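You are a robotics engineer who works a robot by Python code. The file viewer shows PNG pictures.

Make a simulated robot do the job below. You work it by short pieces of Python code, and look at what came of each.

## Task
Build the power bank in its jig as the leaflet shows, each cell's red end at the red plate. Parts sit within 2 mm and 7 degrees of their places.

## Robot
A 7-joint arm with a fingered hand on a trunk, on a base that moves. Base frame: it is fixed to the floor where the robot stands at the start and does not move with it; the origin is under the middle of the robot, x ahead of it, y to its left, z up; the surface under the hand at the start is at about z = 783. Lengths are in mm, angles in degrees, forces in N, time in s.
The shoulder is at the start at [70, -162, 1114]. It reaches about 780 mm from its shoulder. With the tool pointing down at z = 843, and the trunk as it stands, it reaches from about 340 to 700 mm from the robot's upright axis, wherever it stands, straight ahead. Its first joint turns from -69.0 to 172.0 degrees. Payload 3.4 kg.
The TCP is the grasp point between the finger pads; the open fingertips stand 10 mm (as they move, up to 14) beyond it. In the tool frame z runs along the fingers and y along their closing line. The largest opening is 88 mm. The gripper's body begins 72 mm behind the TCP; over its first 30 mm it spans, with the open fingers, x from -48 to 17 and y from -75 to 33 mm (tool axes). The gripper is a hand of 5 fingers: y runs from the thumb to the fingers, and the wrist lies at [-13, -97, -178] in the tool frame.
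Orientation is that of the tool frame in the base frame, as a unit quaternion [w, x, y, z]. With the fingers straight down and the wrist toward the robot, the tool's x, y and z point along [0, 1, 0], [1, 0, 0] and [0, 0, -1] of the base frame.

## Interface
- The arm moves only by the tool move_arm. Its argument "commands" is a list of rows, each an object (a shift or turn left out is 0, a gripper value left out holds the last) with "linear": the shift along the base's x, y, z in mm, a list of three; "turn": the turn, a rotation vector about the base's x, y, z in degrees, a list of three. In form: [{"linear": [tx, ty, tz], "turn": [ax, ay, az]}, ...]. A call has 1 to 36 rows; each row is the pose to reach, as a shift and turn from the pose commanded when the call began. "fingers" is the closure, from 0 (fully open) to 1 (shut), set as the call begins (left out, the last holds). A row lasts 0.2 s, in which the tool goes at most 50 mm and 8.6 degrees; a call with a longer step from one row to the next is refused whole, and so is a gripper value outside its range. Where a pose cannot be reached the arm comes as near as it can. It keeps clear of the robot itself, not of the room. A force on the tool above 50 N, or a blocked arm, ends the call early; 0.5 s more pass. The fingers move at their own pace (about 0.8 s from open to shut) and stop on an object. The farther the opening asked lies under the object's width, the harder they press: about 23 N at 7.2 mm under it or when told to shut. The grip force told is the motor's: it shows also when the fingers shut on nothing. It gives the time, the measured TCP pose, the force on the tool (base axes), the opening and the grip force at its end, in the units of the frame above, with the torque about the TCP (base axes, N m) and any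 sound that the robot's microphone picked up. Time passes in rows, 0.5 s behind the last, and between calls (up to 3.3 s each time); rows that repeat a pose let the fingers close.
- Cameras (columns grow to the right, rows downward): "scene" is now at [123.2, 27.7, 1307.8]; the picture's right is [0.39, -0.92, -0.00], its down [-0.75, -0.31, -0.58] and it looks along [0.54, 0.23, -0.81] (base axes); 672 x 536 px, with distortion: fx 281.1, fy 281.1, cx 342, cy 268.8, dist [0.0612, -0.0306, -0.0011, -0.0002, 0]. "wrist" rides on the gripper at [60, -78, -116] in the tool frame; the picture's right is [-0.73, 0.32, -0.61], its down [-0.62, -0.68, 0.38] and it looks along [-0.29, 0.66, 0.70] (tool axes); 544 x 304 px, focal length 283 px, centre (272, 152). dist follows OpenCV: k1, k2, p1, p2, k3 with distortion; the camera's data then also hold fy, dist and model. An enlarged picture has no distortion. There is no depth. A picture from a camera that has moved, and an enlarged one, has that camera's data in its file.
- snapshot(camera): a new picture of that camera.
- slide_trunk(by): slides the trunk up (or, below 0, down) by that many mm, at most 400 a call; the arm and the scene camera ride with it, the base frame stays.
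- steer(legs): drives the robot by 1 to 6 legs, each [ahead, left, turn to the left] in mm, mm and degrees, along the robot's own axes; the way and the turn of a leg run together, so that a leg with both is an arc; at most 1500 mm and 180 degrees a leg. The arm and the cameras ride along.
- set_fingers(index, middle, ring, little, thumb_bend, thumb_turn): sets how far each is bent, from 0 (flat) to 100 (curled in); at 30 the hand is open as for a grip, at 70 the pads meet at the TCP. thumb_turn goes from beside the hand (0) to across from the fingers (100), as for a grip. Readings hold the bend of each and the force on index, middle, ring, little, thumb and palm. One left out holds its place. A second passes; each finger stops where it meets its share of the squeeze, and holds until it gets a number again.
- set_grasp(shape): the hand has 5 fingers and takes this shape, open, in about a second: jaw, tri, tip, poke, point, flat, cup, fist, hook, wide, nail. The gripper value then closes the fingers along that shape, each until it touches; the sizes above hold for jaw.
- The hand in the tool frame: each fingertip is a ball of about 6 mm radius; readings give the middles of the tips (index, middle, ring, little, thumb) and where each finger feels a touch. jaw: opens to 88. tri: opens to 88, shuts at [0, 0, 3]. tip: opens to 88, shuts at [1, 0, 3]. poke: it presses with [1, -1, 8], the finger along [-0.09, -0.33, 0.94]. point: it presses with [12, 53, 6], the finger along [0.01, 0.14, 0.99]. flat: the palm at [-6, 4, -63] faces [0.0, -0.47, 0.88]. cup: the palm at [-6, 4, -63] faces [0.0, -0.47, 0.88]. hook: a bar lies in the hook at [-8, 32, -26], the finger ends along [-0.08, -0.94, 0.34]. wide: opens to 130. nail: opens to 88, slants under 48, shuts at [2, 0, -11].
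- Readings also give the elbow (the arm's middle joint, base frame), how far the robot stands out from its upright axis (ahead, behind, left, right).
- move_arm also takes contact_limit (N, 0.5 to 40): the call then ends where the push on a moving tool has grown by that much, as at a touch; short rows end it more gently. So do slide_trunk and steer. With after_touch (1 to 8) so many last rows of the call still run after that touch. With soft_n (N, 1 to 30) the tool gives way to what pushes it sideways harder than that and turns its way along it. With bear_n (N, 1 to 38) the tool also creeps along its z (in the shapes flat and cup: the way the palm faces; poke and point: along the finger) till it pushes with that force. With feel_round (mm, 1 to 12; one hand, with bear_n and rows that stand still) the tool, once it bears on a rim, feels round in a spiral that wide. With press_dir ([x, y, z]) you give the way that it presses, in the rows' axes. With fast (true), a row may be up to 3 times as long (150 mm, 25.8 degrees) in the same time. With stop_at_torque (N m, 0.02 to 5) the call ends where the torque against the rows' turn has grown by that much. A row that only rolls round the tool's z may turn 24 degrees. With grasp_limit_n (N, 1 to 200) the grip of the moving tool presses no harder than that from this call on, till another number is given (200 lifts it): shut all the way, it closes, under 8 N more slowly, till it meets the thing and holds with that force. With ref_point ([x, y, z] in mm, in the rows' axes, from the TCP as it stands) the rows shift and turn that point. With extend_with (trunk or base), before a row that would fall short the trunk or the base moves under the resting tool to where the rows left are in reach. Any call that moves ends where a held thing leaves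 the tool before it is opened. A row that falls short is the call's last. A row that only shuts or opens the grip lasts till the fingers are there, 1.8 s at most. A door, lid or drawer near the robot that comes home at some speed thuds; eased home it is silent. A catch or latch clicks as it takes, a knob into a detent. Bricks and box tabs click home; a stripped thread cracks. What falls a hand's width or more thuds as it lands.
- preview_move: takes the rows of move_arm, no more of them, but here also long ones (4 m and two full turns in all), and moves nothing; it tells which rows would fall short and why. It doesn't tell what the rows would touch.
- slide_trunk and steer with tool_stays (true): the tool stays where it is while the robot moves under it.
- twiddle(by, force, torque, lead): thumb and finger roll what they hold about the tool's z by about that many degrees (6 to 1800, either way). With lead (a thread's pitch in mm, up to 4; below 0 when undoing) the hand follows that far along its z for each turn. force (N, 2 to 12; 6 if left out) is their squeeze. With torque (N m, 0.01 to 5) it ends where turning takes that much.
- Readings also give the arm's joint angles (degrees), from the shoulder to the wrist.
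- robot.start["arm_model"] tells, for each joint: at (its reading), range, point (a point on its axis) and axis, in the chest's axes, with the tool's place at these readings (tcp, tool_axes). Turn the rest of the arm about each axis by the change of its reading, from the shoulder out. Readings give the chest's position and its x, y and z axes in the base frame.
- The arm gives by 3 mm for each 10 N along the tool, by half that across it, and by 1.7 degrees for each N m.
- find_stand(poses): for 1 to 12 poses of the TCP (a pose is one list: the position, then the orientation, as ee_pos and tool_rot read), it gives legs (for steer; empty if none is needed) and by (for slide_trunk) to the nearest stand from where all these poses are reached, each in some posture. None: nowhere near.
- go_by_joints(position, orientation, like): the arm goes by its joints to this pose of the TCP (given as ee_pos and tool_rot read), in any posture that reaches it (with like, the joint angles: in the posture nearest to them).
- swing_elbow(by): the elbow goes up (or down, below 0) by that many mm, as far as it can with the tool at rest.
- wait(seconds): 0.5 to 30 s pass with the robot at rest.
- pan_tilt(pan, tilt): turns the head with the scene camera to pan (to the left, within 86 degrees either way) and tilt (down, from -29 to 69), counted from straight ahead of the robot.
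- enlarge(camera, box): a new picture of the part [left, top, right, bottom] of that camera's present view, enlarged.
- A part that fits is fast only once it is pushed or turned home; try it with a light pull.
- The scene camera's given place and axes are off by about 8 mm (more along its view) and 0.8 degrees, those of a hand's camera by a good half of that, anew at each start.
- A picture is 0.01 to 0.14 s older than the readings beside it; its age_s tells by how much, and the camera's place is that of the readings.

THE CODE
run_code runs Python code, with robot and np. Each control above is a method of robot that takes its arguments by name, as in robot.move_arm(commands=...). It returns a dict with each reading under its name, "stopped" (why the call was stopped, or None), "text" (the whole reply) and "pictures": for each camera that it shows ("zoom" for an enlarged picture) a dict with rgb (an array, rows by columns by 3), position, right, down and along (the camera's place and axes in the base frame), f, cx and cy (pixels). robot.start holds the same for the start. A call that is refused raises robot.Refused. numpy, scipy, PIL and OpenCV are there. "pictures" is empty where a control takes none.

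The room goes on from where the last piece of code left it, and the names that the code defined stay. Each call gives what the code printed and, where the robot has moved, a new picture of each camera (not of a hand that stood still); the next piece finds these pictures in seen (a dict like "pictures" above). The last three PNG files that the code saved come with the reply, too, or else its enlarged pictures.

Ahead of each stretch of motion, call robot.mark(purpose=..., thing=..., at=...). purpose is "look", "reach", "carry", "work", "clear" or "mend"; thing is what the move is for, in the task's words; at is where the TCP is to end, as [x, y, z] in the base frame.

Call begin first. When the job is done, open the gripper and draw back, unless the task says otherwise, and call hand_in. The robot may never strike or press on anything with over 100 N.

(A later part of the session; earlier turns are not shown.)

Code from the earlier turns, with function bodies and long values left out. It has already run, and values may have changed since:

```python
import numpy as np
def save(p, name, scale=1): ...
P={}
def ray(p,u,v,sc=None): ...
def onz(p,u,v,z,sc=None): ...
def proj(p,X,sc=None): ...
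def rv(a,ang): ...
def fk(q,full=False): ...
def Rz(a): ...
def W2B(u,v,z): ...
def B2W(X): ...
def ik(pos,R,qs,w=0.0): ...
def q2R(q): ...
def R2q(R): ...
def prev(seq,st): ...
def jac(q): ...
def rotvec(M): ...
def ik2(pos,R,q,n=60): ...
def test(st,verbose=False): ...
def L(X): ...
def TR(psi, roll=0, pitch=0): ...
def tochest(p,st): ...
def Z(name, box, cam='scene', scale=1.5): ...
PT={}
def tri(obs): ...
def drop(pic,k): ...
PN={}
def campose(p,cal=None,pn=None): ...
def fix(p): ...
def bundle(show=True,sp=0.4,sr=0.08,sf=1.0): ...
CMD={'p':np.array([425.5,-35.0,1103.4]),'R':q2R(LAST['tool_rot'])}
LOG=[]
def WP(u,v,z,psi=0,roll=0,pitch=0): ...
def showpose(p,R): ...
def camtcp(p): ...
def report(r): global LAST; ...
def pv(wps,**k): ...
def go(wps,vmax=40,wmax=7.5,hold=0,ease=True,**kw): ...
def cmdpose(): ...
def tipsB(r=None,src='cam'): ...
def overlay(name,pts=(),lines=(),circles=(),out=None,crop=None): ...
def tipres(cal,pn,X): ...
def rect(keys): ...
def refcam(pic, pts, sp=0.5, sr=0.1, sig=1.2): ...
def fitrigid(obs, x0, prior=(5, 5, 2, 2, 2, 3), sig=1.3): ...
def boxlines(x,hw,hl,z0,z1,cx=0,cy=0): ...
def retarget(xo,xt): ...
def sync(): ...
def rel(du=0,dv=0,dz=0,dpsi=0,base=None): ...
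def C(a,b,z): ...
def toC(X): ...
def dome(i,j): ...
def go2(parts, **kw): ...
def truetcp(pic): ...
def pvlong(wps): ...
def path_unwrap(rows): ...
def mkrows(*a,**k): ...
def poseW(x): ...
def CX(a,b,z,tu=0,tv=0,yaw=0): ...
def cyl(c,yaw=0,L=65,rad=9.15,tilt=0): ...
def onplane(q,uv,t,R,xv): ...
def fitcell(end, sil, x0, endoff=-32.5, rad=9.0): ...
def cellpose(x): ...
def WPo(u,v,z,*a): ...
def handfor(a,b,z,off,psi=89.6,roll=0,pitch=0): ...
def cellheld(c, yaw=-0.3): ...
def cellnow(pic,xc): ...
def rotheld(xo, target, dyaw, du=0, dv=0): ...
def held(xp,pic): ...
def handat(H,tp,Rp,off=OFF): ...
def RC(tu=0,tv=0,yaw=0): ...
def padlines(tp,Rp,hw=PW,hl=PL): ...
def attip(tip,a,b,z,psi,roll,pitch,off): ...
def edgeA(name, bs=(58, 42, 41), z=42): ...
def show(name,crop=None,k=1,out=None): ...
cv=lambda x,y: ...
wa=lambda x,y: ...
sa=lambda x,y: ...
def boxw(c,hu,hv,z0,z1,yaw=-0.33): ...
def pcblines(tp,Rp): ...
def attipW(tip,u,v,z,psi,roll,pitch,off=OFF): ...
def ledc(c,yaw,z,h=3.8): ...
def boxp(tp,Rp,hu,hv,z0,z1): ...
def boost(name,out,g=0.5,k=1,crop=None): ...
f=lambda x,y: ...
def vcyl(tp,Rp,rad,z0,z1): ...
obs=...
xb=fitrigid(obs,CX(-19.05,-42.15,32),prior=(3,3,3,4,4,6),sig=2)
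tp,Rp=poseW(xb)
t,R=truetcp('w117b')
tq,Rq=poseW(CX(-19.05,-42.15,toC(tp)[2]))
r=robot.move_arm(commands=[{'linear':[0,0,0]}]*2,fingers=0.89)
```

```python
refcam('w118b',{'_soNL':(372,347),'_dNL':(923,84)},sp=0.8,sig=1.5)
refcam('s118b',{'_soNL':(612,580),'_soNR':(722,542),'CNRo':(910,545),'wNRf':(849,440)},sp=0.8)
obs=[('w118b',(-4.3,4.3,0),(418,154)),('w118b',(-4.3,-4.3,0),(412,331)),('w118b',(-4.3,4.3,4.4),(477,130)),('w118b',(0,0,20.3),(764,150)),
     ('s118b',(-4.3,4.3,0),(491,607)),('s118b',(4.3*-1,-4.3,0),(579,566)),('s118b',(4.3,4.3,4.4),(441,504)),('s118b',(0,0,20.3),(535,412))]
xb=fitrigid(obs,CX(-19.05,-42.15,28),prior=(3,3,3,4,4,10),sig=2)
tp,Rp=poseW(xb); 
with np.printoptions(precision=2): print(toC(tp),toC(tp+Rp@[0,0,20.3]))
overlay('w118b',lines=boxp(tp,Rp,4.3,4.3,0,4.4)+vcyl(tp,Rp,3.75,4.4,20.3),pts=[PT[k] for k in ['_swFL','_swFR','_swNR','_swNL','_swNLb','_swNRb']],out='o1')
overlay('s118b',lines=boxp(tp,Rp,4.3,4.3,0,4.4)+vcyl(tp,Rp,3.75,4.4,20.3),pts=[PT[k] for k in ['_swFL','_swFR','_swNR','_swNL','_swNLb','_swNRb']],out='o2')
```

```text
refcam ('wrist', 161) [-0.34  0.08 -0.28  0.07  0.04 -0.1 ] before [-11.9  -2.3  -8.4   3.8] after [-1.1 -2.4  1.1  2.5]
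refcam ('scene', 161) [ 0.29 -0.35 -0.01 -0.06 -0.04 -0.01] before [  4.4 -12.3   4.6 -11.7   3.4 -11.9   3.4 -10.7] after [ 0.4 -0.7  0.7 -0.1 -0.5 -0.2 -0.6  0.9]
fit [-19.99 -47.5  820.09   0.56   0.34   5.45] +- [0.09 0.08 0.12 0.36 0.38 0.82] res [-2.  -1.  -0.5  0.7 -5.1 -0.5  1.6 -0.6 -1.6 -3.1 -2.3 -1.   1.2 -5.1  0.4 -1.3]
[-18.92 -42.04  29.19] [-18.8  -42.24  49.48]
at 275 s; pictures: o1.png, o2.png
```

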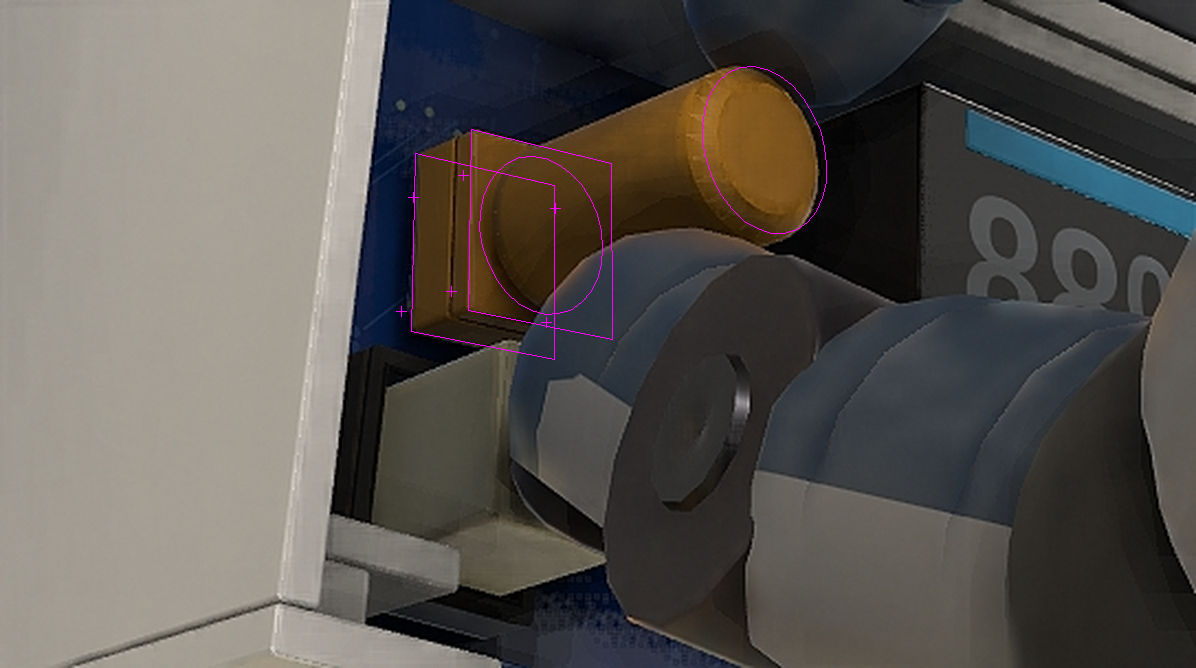

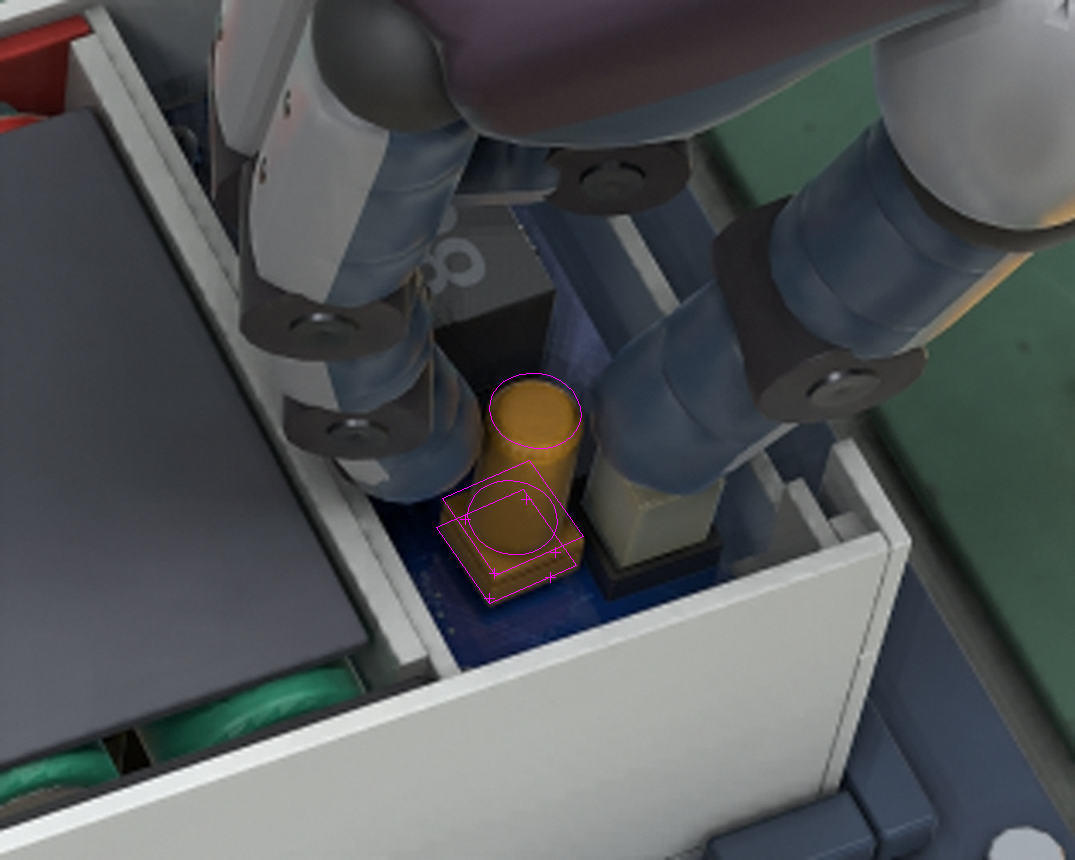

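```python
robot.mark(purpose='work',thing='button',at=[float(x) for x in rel(0,0.3,4.5)[0]])
r=go2([([rel(0,0.0,4),rel(0,0.3,9)],dict(vmax=4,wmax=2,ease=False,hold=1))])
r=go2([([rel(0,0,0.01)],dict(vmax=1,wmax=2,ease=False,hold=1)),([rel(0,0,-4.5)],dict(vmax=0.7,wmax=2,ease=False,hold=1))],fingers=1.0,contact_limit=1.5)
Z('w119b',[228,205,282,262],'wrist',2.2)
Z('s119b',[372,258,389,273],'scene',1.6)
```

```text
t 276.0 stopped: None
 cmd  [-19.4 -46.5 850.2  72.3  -3.2  -4.8]
 read [-18.8 -46.  849.8  72.1  -3.1  -5. ]
 cam  [-19.7 -47.9 848.9  72.1  -3.3  -5. ]
 F(work) [-0.1 -0.5  0.5] gap 10.4 grip 0.1 ff [0.0, 0.1, 0.0, 0.1, 0.0, 0.0] q [86.6, 72.3, -105.7, 117.7, 109.2, -39.0, -49.6] chest z 1113.1
 tips [[0.0, 11.1, 4.1], [-7.1, -3.4, -40.0], [-20.7, -4.6, -48.3], [-31.6, -6.8, -51.6], [1.3, -10.6, 1.3]]
 > joints allow a turn about the tool's z of: [20.0, -170.0]
t 278.6 stopped: stopped in row 10: the force on the tool changed by as much as was asked; the commanded pose now lies on the row's line, as far along as the tool got
 cmd  [-19.4 -46.5 845.7  72.3  -3.2  -4.8]
 read [-19.9 -47.3 847.   72.1  -3.1  -5. ]
 cam  [-20.1 -47.4 847.1  72.   -3.3  -5. ]
 F(work) [-0.8 -0.8  1.2] gap 0.0 grip 3.4 ff [0.0, 0.0, 0.0, 0.0, 0.1, 0.0] q [86.1, 72.3, -105.7, 117.5, 109.2, -38.7, -50.0] chest z 1113.1
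 tips [[0.7, 2.9, 2.6], [-6.6, -3.0, -45.4], [-21.5, -4.8, -51.2], [-31.2, -5.6, -56.5], [0.1, -5.6, 1.8]]
 > joints allow a turn about the tool's z of: [20.0, -170.0]
 > heard: snap
 > stopped in row 10: the force on the tool changed by as much as was asked; the commanded pose now lies on the row's line, as far along as the tool got
sync [-19.4 -46.5 845.7] -> [-19.9 -47.  846.5]
at 279 s; pictures: scene, wrist, w119b.png, s119b.png
```

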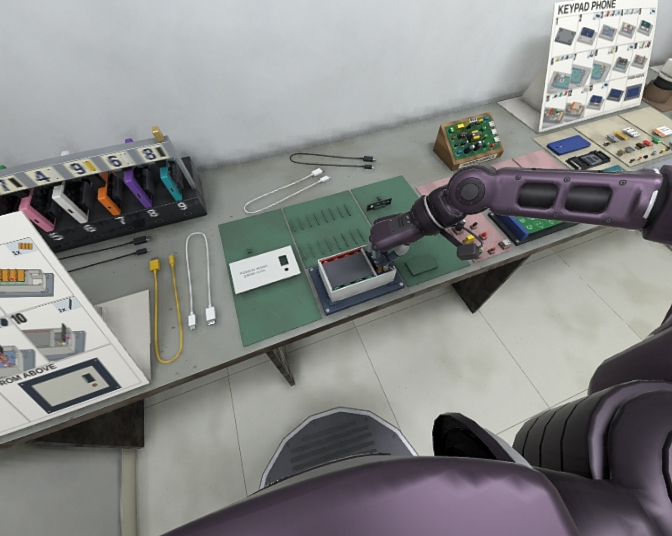

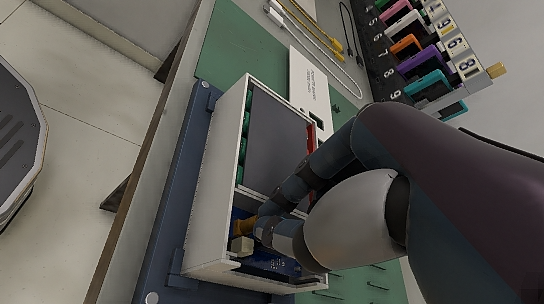

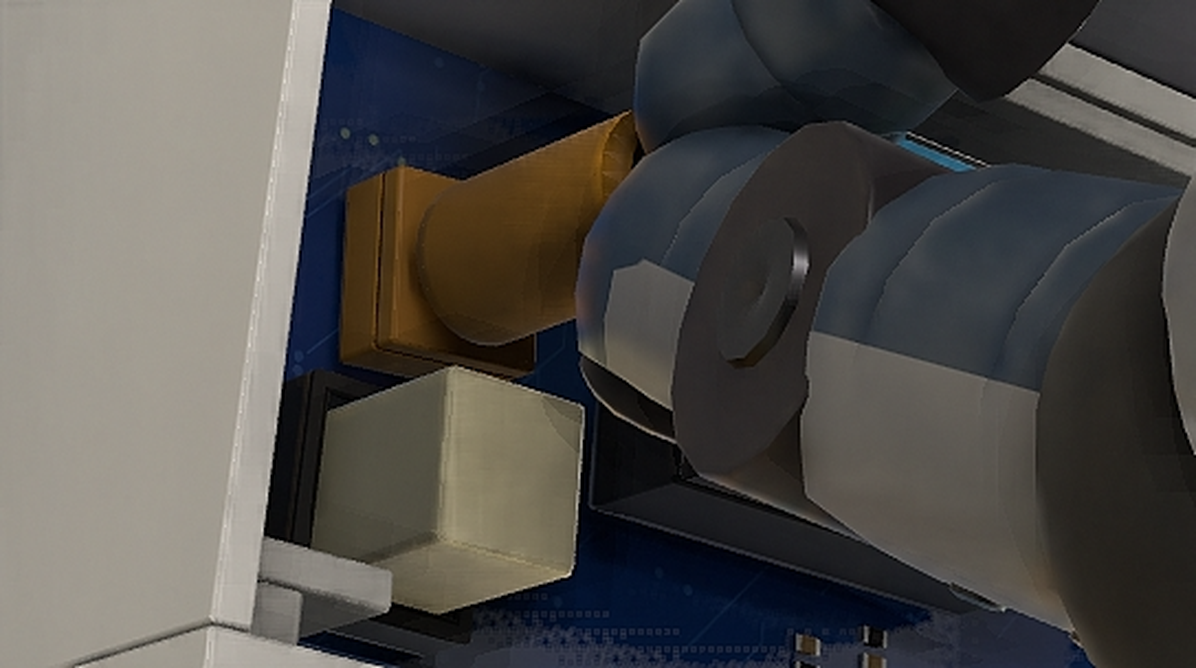

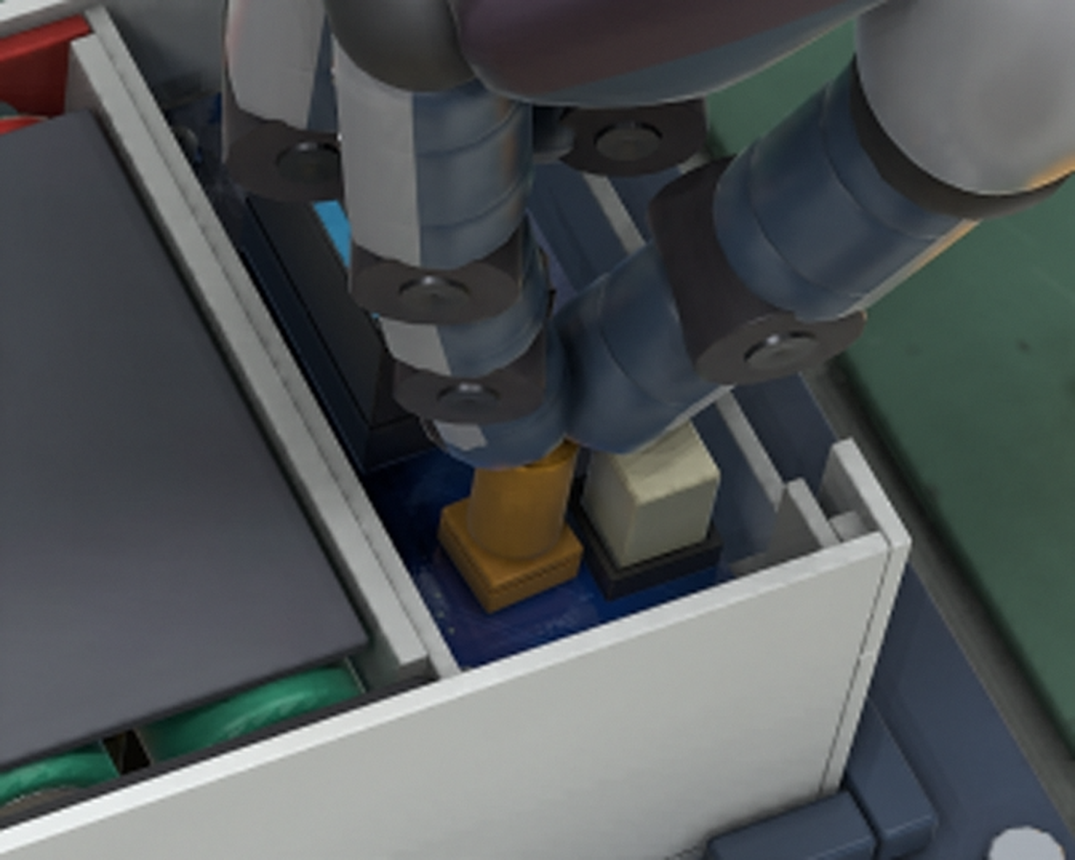

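```python
Z('w119c',[228,212,262,246],'wrist',2.2)
boost('w119c','o1',0.6,1,None)
refcam('s119b',{'_soNL':(612,580),'_soNR':(722,542),'CNRo':(910,545),'wNRf':(849,440)},sp=0.8)
boost('s119b','o2',0.7,4,(420,470,660,650))
```

```text
refcam ('scene', 163) [ 0.29 -0.34 -0.01 -0.05 -0.04 -0.01] before [  4.4 -12.1   4.6 -11.5   3.4 -11.7   3.4 -10.5] after [ 0.4 -0.7  0.7 -0.1 -0.5 -0.2 -0.6  0.9]
at 279 s; pictures: w119c.png, o1.png, o2.png
```

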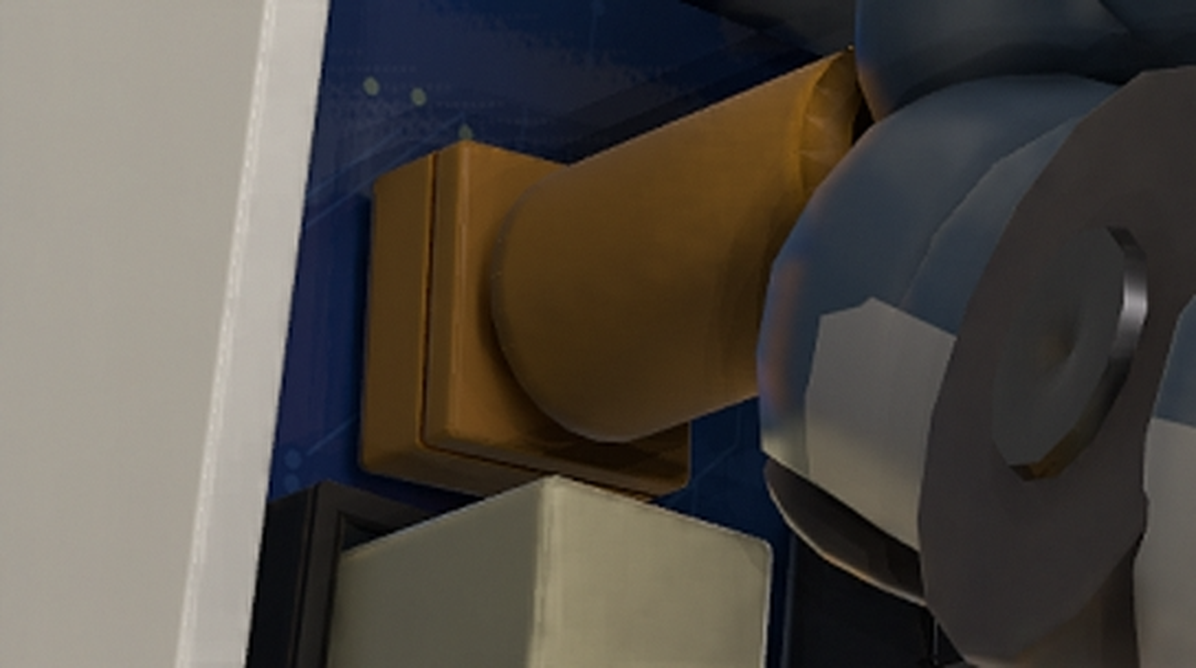

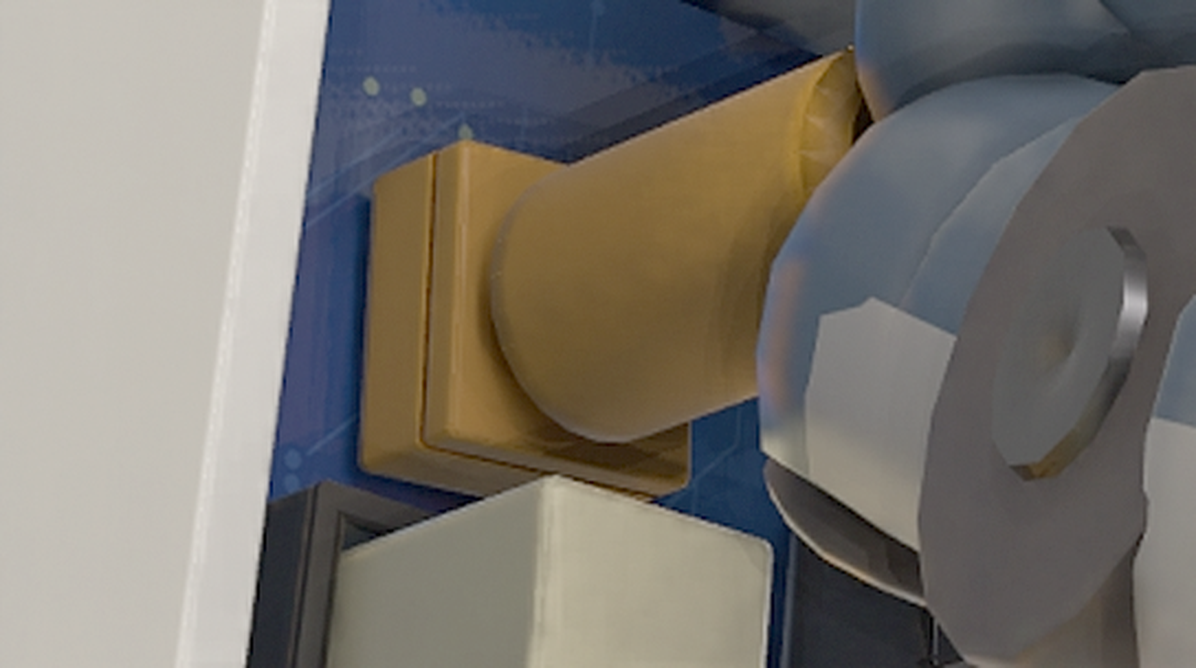

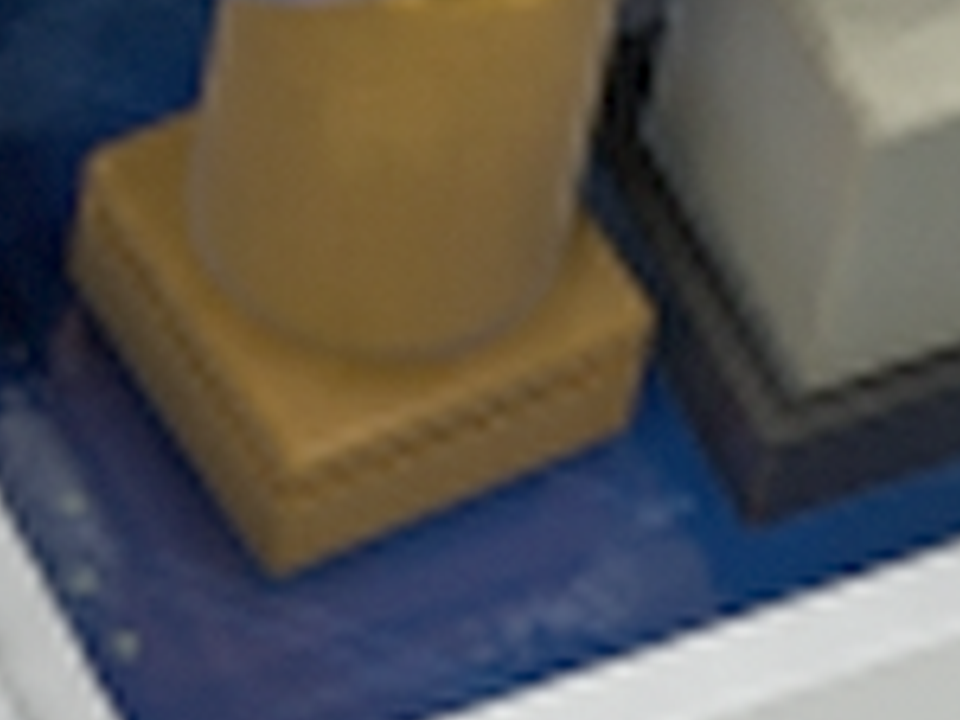

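```python
def edgedir(pic,p1,p2,zc):
    q=fix(P[pic]); z=C(0,0,zc)[2]; A=toC(onz(q,*p1,z)); B=toC(onz(q,*p2,z)); d=B-A
    an=(np.degrees(np.arctan2(d[1],d[0]))+45)%90-45
    return round(an,2),A.round(1),B.round(1)
def subedge(pic,p1,p2,w=8,n=25,mode='grad',sign=0):
    p=P[pic]; s=p['scale']; g=p['rgb'].astype(float)
    from scipy.ndimage import map_coordinates
    p1=np.array(p1,float);p2=np.array(p2,float); d=(p2-p1)/np.linalg.norm(p2-p1); nn=np.array([-d[1],d[0]]); pts=[]
    ts=np.arange(-w,w+0.01,0.25)
    for f in np.linspace(0,1,n):
        c=p1+f*(p2-p1); xy=(c[None]+ts[:,None]*nn+0.5)/s-0.5
        v=np.stack([map_coordinates(g[...,k],[xy[:,1],xy[:,0]],order=3) for k in range(3)],1)
        if mode=='dark': sc=-v.sum(1); sc=sc-sc.min(); sc=np.clip(sc-0.6*sc.max(),0,None)
        else: sc=np.linalg.norm(np.gradient(v,axis=0),axis=1); sc=np.clip(sc-0.6*sc.max(),0,None)
        pts.append((f,(sc*ts).sum()/sc.sum()))
    pts=np.array(pts); k=np.polyfit(pts[:,0],pts[:,1],1)
    for _ in range(2):
        e=pts[:,1]-np.polyval(k,pts[:,0]); m=np.abs(e)<max(2*e.std(),0.3); k=np.polyfit(pts[m,0],pts[m,1],1)
    return p1+nn*k[1], p2+nn*(k[0]+k[1])
print('seam near',edgedir('w119c',*subedge('w119c',(434,170),(423,425),mode='dark',w=6),31.2))
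print('bottom near',edgedir('w119c',*subedge('w119c',(372,200),(361,455),w=6),28.2))
print('seam right',edgedir('w119c',*subedge('w119c',(440,451),(535,471),mode='dark',w=5),31.2))
print('top left',edgedir('w119c',*subedge('w119c',(475,142),(560,163),w=6),32.6))
print('wall',edgedir('w119c',*subedge('w119c',(328,10),(247,655),w=8),44.4))
print('wall b',edgedir('w119b',*subedge('w119b',(330,10),(262,530),w=6),44.4))
print('LED',edgedir('w119b',*subedge('w119b',(470,371),(575,402),w=5),39.4),edgedir('w119b',*subedge('w119b',(584,420),(576,560),w=5),39.4))
print('scene near',edgedir('s119b',*subedge('s119b',(497,611),(572,579),w=5),28.2))
print('scene left',edgedir('s119b',*subedge('s119b',(443,543),(485,607),w=5),28.2))
print('scene wall',edgedir('s119b',*subedge('s119b',(470,665),(860,536),w=6),44.4))
```

```text
seam near (np.float64(4.32), array([-24.5, -38.4,  31.2]), array([-24. , -45.8,  31.2]))
bottom near (np.float64(4.45), array([-24.6, -38.5,  28.2]), array([-24. , -46. ,  28.2]))
seam right (np.float64(4.32), array([-23.3, -46.4,  31.2]), array([-19.9, -46.1,  31.2]))
top left (np.float64(4.54), array([-24.2, -37.8,  32.6]), array([-21.1, -37.6,  32.6]))
wall (np.float64(-0.06), array([-37.4, -41.3,  44.4]), array([-37.4, -58.1,  44.4]))
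wall b (np.float64(-0.07), array([-37.4, -37.6,  44.4]), array([-37.4, -60.4,  44.4]))
LED (np.float64(0.15), array([-24.2, -49.4,  39.4]), array([-18.1, -49.4,  39.4])) (np.float64(0.38), array([-17.5, -50. ,  39.4]), array([-17.4, -56.4,  39.4]))
scene near (np.float64(4.6), array([-23.9, -38.9,  28.2]), array([-23.3, -46.2,  28.2]))
scene left (np.float64(4.67), array([-16.2, -37.3,  28.2]), array([-23.3, -37.9,  28.2]))
scene wall (np.float64(-0.01), array([-36.9, -28.5,  44.4]), array([-36.9, -63.6,  44.4]))
at 279 s; pictures: none, as the robot has not moved
```

```python
Z('s119p',[362,191,398,216],'scene',1.6)
for k in ['pBL','pBR','pSq']: print(k,B2W(PT[k]))
overlay('w81a',pts=[PT[k] for k in ['pBL','pBR','pSq']],out='o1')
overlay('w92a',pts=[PT[k] for k in ['pBL','pBR','pSq']],out='o2')
overlay('s119p',pts=[PT[k] for k in ['pBL','pBR','pSq']],out='o3')
```

```text
pBL [ 169.6 -108.9  782.3]
pBR [ 169.1 -174.5  782.3]
pSq [ 168.8 -121.1  794. ]
at 279 s; pictures: o1.png, o2.png, o3.png
```

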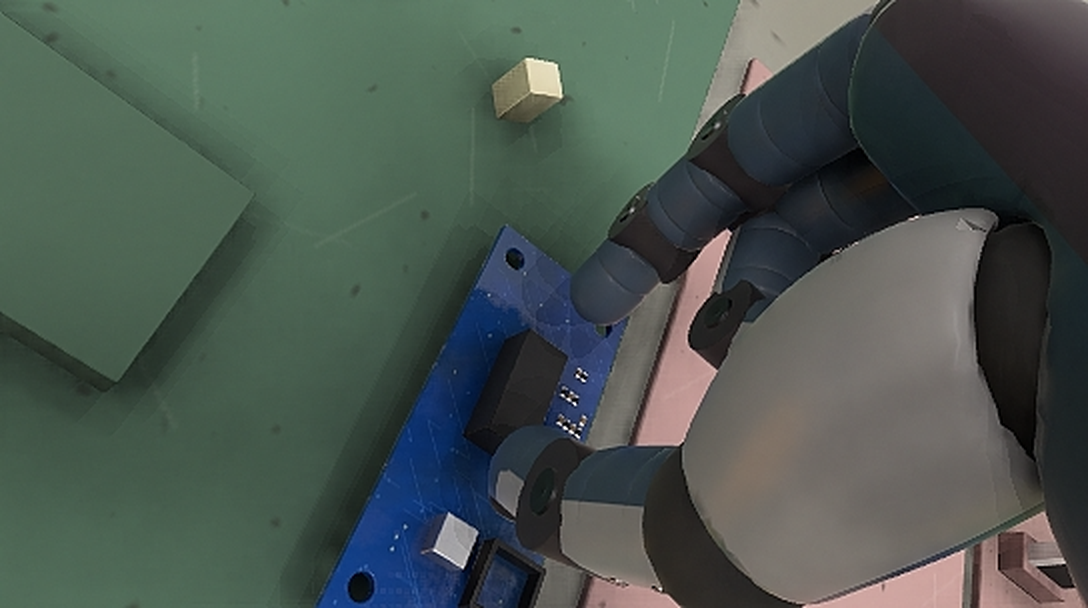

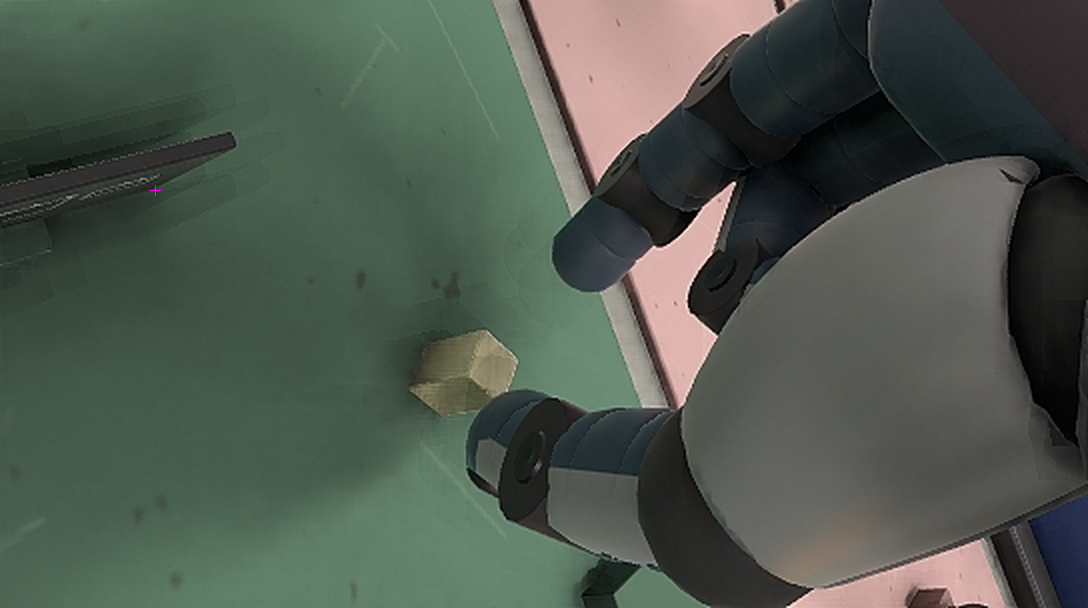

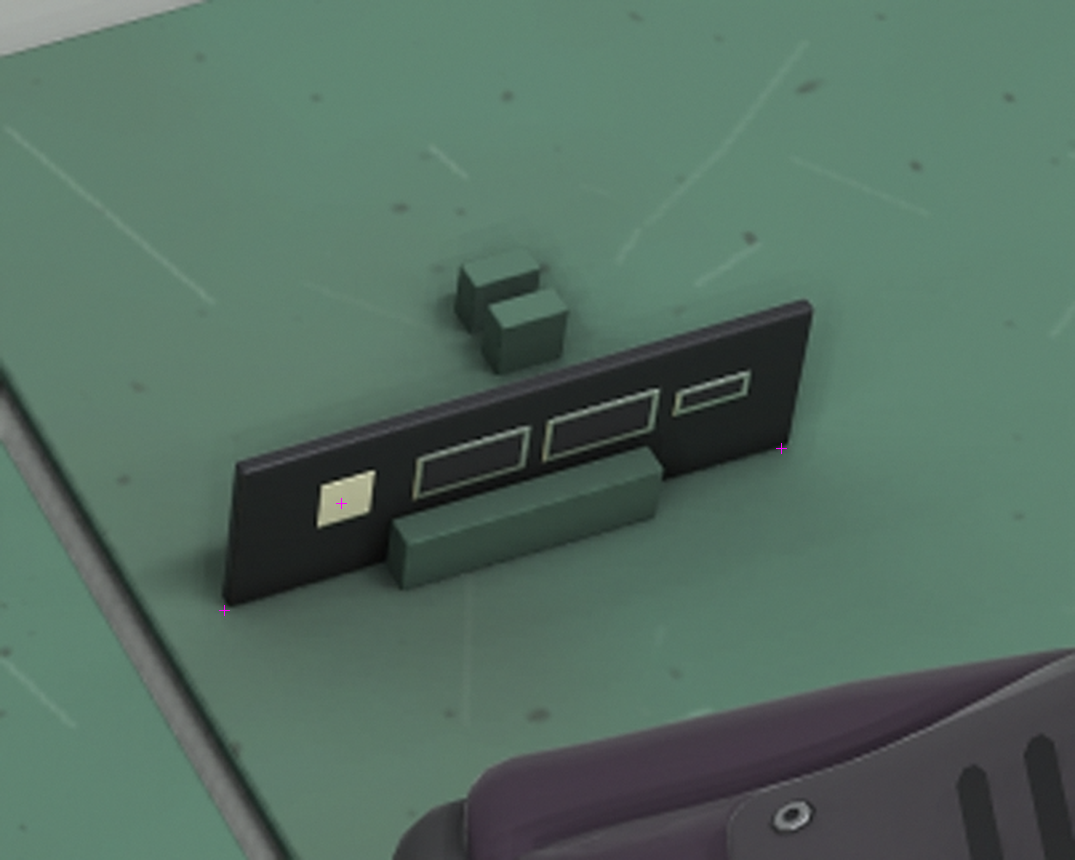

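```python
q=fix(P['s119p'])
for n,uv in [('bNL',(227,606)),('bNR',(788,445))]: print(n,B2W(onz(q,*uv,782.1)))
for z in (801,802,803):
    print(z,[B2W(onz(q,*uv,z)).round(1).tolist() for uv in [(240,475),(813,310),(237,464),(808,299)]])
print('tri',B2W(tri([(q,(813,310)),(fix(P['w92a']),(236,148))])),B2W(tri([(q,(808,299)),(fix(P['w92a']),(233,132))])))
print('holder',[B2W(onz(q,*uv,782.1)).round(1).tolist() for uv in [(403,589),(657,515)]],[B2W(onz(q,*uv,789)).round(1).tolist() for uv in [(406,541),(663,470),(391,521),(649,447)]])
print([k for k in P if k.startswith('l') or k.startswith('L')])
print([k for k in P][:60])
```

```text
bNL [ 170.2 -109.6  782.1]
bNR [ 169.6 -175.5  782.1]
801 [[170.2, -109.5, 801.0], [170.0, -175.6, 801.0], [171.8, -109.9, 801.0], [171.6, -175.9, 801.0]]
802 [[169.3, -109.0, 802.0], [169.1, -175.0, 802.0], [170.9, -109.4, 802.0], [170.7, -175.3, 802.0]]
803 [[168.4, -108.5, 803.0], [168.2, -174.4, 803.0], [170.0, -108.9, 803.0], [169.8, -174.6, 803.0]]
tri [ 169.4 -174.9  801.3] [ 171.4 -175.5  801. ]
holder [[165.6, -127.9, 782.1], [165.4, -157.7, 782.1]] [[165.8, -127.6, 789.0], [165.1, -157.4, 789.0], [169.0, -127.4, 789.0], [168.8, -157.5, 789.0]]
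['lid0', 'lid1']
['box0', 'lid0', 'jig0', 'cells0', 'right0', 'right1', 'boxA', 'boxB', 'pcbA', 'w0a', 'w0b', 'w0c', 'box1', 'lid1', 'jig1', 'cells1', 'right2', 'right3', 'w1a', 'w1b', 'w1c', 'w2a', 'w2b', 'w2c', 's2t', 'w2t', 'w3a', 'w3b', 'w4a', 's4a', 'w4b', 's4b', 's4c', 'w5b', 's5a', 'w6b', 's6a', 'w7b', 's7a', 'w8a', 's8a', 'w9a', 'w10a', 'w11a', 's11a', 'w12a', 's12a', 'w12b', 'w12c', 'w13a', 's13a', 'w14a', 's14a', 'w15a', 's15a', 'w16a', 'w17a', 'w19a', 's19a', 'w22a']
at 279 s; pictures: none, as the robot has not moved
```

```python
refcam('w119b',{'_soNL':(313,371),'CNRo':(212,626)},sp=0.8,sig=1.5)
Z('w119d',[205,240,275,290],'wrist',2.2)
boost('w119d','o1',0.8,1,None)
boost('s119b','o2',0.8,4,(720,400,940,600))
Z('w119e',[280,255,350,300],'wrist',2.2)
boost('w119e','o3',0.7,1,None)
print(toC(PT['CNRo']),toC(PT['wNRf']),toC(PT['wFRn']),toC(PT['CFRo']))
```

```text
refcam ('wrist', 163) [-4.78 -3.81  5.5   0.37 -0.29  0.18] before [16.2 13.3 -3.8 66.5] after [  6.8 -14.2  -5.6  11.9]
[-39.  -67.1  44.4] [-28.1 -67.1  44.4] [ 28.1 -67.1  44.4] [ 39.  -67.1  44.4]
at 279 s; pictures: o2.png, w119e.png, o3.png
```

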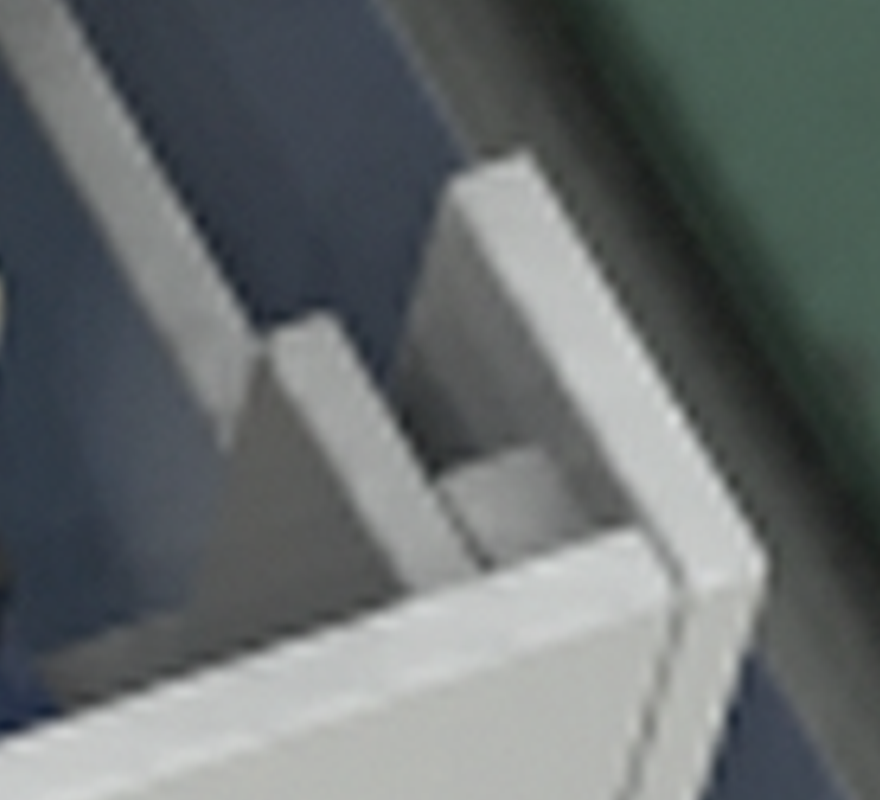

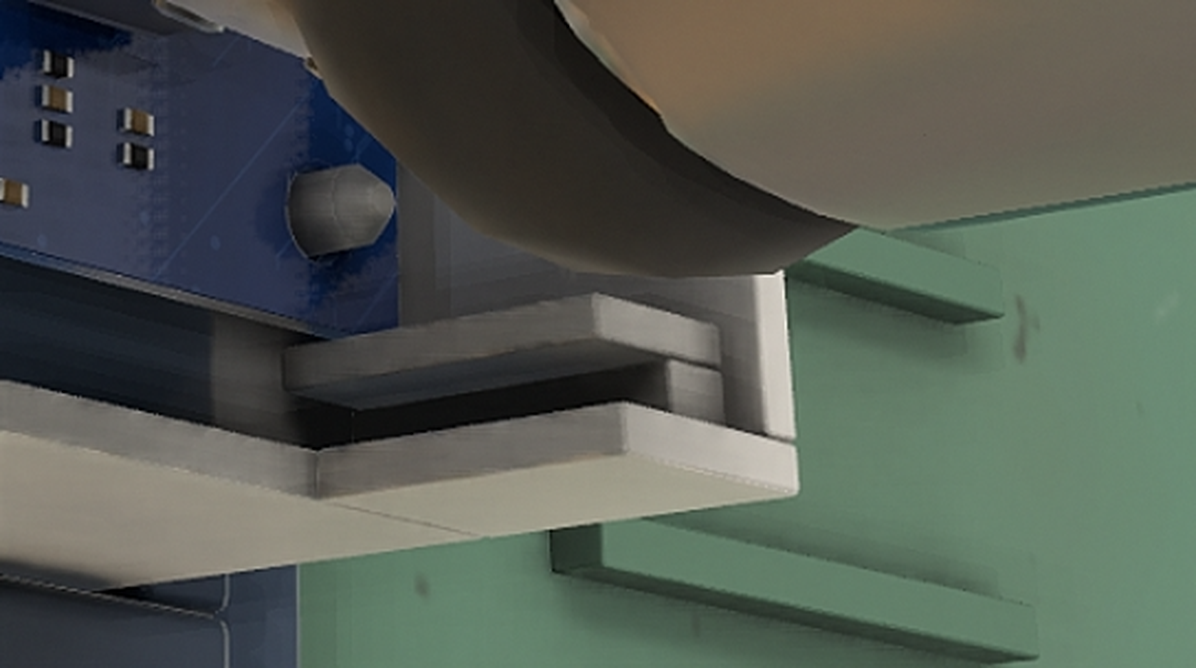

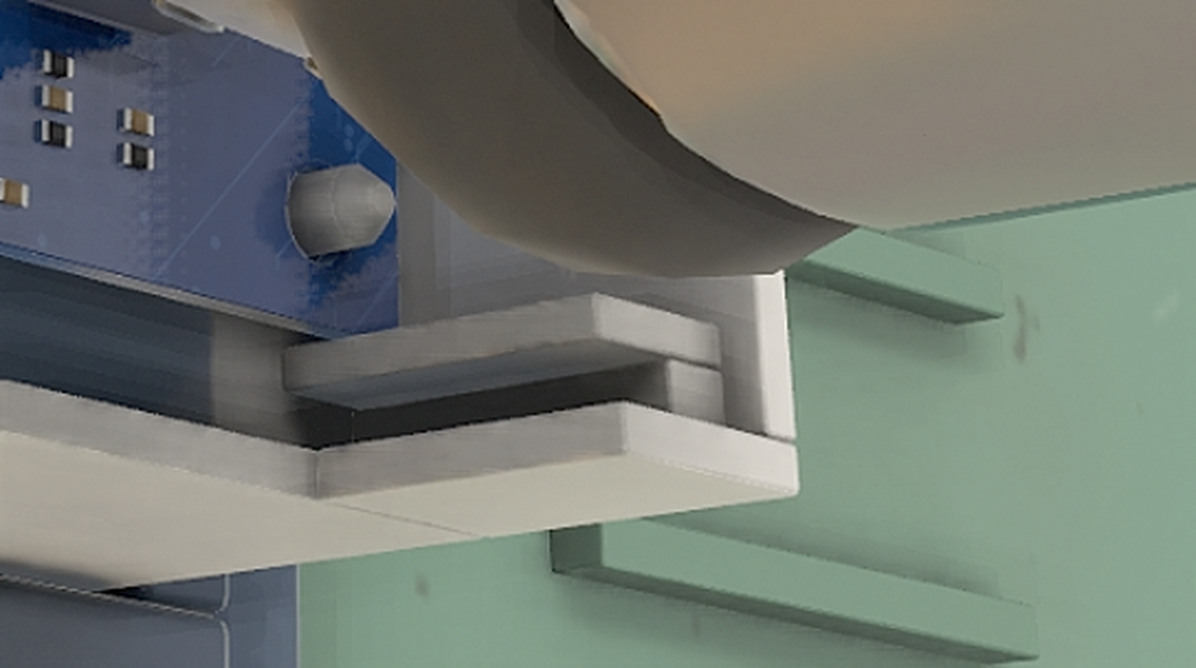

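```python
PN.pop(('wrist',163),None)
overlay('w119d',pts=[PT[k] for k in ['CNRo','wNRf','_soNL']],out='o1')
print([proj(fix(P['w119e']),PT[k]) for k in ['CFRo','wFRn']])
```

```text
[array([805.6, 511.9]), array([631. , 470.5])]
at 279 s; pictures: o1.png
```

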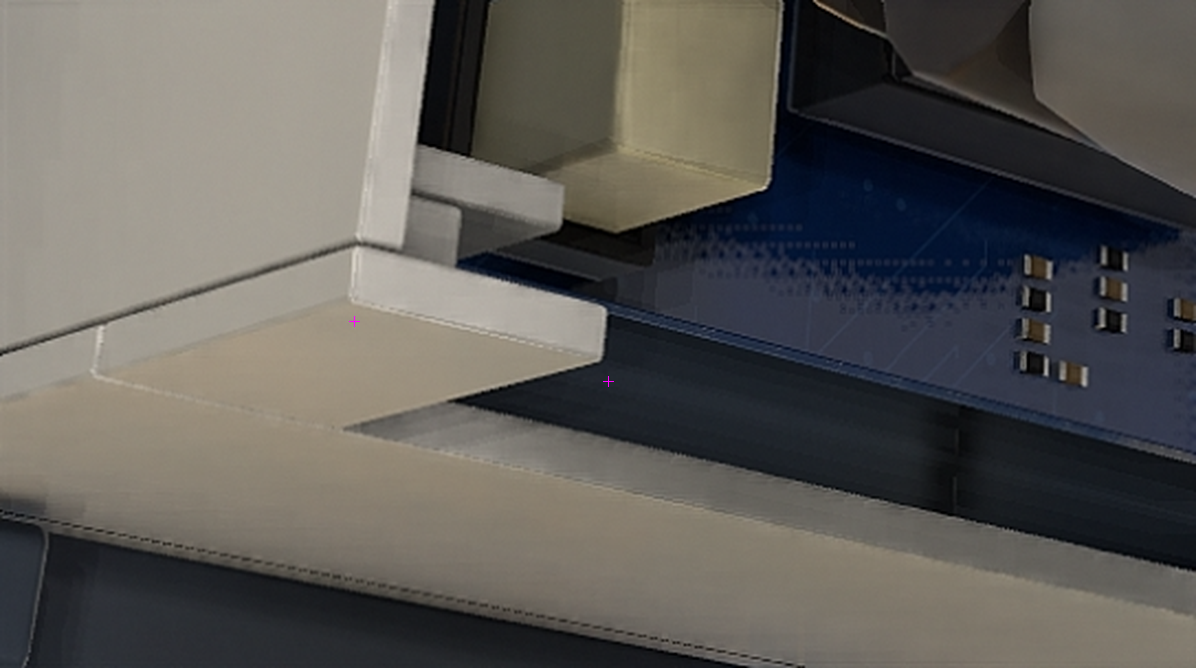

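```python
refcam([('w119d',{'CNRo':(349,302),'wNRf':(603,361)}),('w119e',{'CFRo':(798,494),'wFRn':(624,455)}),('w119b',{'_soNL':(313,371)})],None,sp=0.8,sig=1.5)
wd,we,sb=fix(P['w119d']),fix(P['w119e']),fix(P['s119b'])
def sb4(x,y): return (720+(x+0.5)/4-0.5,400+(y+0.5)/4-0.5)
with np.printoptions(precision=2):
    for n,a,b in [('guide FL',(564,184),(268,338)),('guide FR',(562,228),(330,311)),('stop FL',(462,207),(436,478)),('stub FL',(607,307),(448,182)),('stub FR',(603,361),(528,151))]:
        X=tri([(wd,a),(sb,sb4(*b))]); print(n,toC(X),proj(wd,X)-a,proj(sb,X)-sb4(*b))
    z1=C(0,0,42.7)[2]; z2=C(0,0,44.4)[2]
    print('far guide',[toC(onz(we,*uv,z1)) for uv in [(595,294),(595,337),(668,360),(720,324),(722,368)]])
    print('far stub',[toC(onz(we,*uv,z2)) for uv in [(624,402),(624,455),(797,441),(798,494)]])
    print('near guide',[toC(onz(wd,*uv,z1)) for uv in [(564,184),(562,228),(462,207)]])
```

```text
refcam ('wrist', 163) [ 0.17 -0.75 -0.78  0.12 -0.21 -0.06] before [ 5.1 19.3  5.5 20.7  7.6 17.9  7.  15.5 16.2 13.3] after [-3.3 -0.1 -2.2  2.1 -0.1  0.8 -0.5 -2.   8.1 -1. ]
guide FL [-29.45 -60.87  43.15] [2.2  0.62] [0.14 1.01]
guide FR [-29.28 -62.39  43.07] [2.35 0.66] [0.14 1.07]
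stop FL [-33.74 -62.57  43.08] [2.06 0.53] [0.15 0.91]
stub FL [-28.31 -65.28  44.96] [2.17 0.65] [0.11 0.98]
stub FR [-28.27 -67.14  45.  ] [2.8  0.85] [0.13 1.26]
far guide [array([ 28.9 , -60.82,  42.7 ]), array([ 28.76, -62.47,  42.7 ]), array([ 33.3 , -62.62,  42.7 ]), array([ 36.84, -60.67,  42.7 ]), array([ 36.78, -62.38,  42.7 ])]
far stub [array([ 28.3 , -65.16,  44.4 ]), array([ 28.12, -67.12,  44.4 ]), array([ 39.21, -65.  ,  44.4 ]), array([ 39.01, -67.02,  44.4 ])]
near guide [array([-29.23, -60.72,  42.7 ]), array([-29.13, -62.27,  42.7 ]), array([-33.58, -62.45,  42.7 ])]
at 279 s; pictures: none, as the robot has not moved
```

```python
robot.mark(purpose='reach',thing='port plate',at=[float(x) for x in WPo(170.8,-142.6,801)[0]])
s=showpose(CMD['p'],CMD['R'])
wps=[WP(s[0]+1,s[1]-1,862,*s[3:]),WP(40,-80,880,52,-2,-3),WP(135,-128,865,12,0,0),WPo(170.8,-142.6,834,-0.3,0,0)]
pv(wps,vmax=30,wmax=7)
r=go2([(wps,dict(vmax=30,wmax=7,ease=True))])
r=robot.set_grasp(shape='tri'); report(r)
Z('w120a',[150,130,400,290],'wrist',2.2)
Z('s120p',[362,191,398,216],'scene',1.6)
```

```text
13 rows: every row is in reach
t 282.2 stopped: None
 cmd  [ 171.4 -141.4  834.    -0.3    0.     0. ]
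 read [ 171.5 -141.8  835.1   -0.3    0.1   -0.1]
 cam  [ 170.1 -142.7  833.    -0.3   -0.1   -0.2]
 F(work) [ 0.4 -0.6 -0.4] gap 0.0 grip 2.9 ff [0.1, 0.1, 0.0, 0.0, 0.1, 0.1] q [87.4, 51.4, -106.7, 85.3, 63.7, -40.6, 43.6] chest z 1115.1
 tips [[0.7, 2.9, 2.6], [-6.6, -3.0, -45.4], [-21.5, -4.8, -51.2], [-31.2, -5.6, -56.5], [0.1, -5.6, 1.8]]
 > joints allow a turn about the tool's z of: [100.0, -10.0]
t 283.1 stopped: None
 cmd  [ 171.4 -141.4  834.    -0.3    0.     0. ]
 read [ 171.5 -141.9  835.2   -0.3    0.    -0.2]
 cam  [ 170.1 -142.8  833.    -0.3   -0.1   -0.2]
 F(work) [ 1.   0.1 -0.1] gap 78.9 grip 0.1 ff [0.0, 0.0, 0.1, 0.1, 0.0, 0.0] q [87.4, 51.4, -106.7, 85.3, 63.7, -40.6, 43.6] chest z 1115.1
 tips [[6.0, 43.1, 3.6], [-7.5, 45.2, 4.9], [-20.8, -5.1, -49.7], [-31.5, -5.9, -54.4], [0.0, -47.8, 2.2]]
at 284 s; pictures: scene, wrist, w120a.png, s120p.png
```

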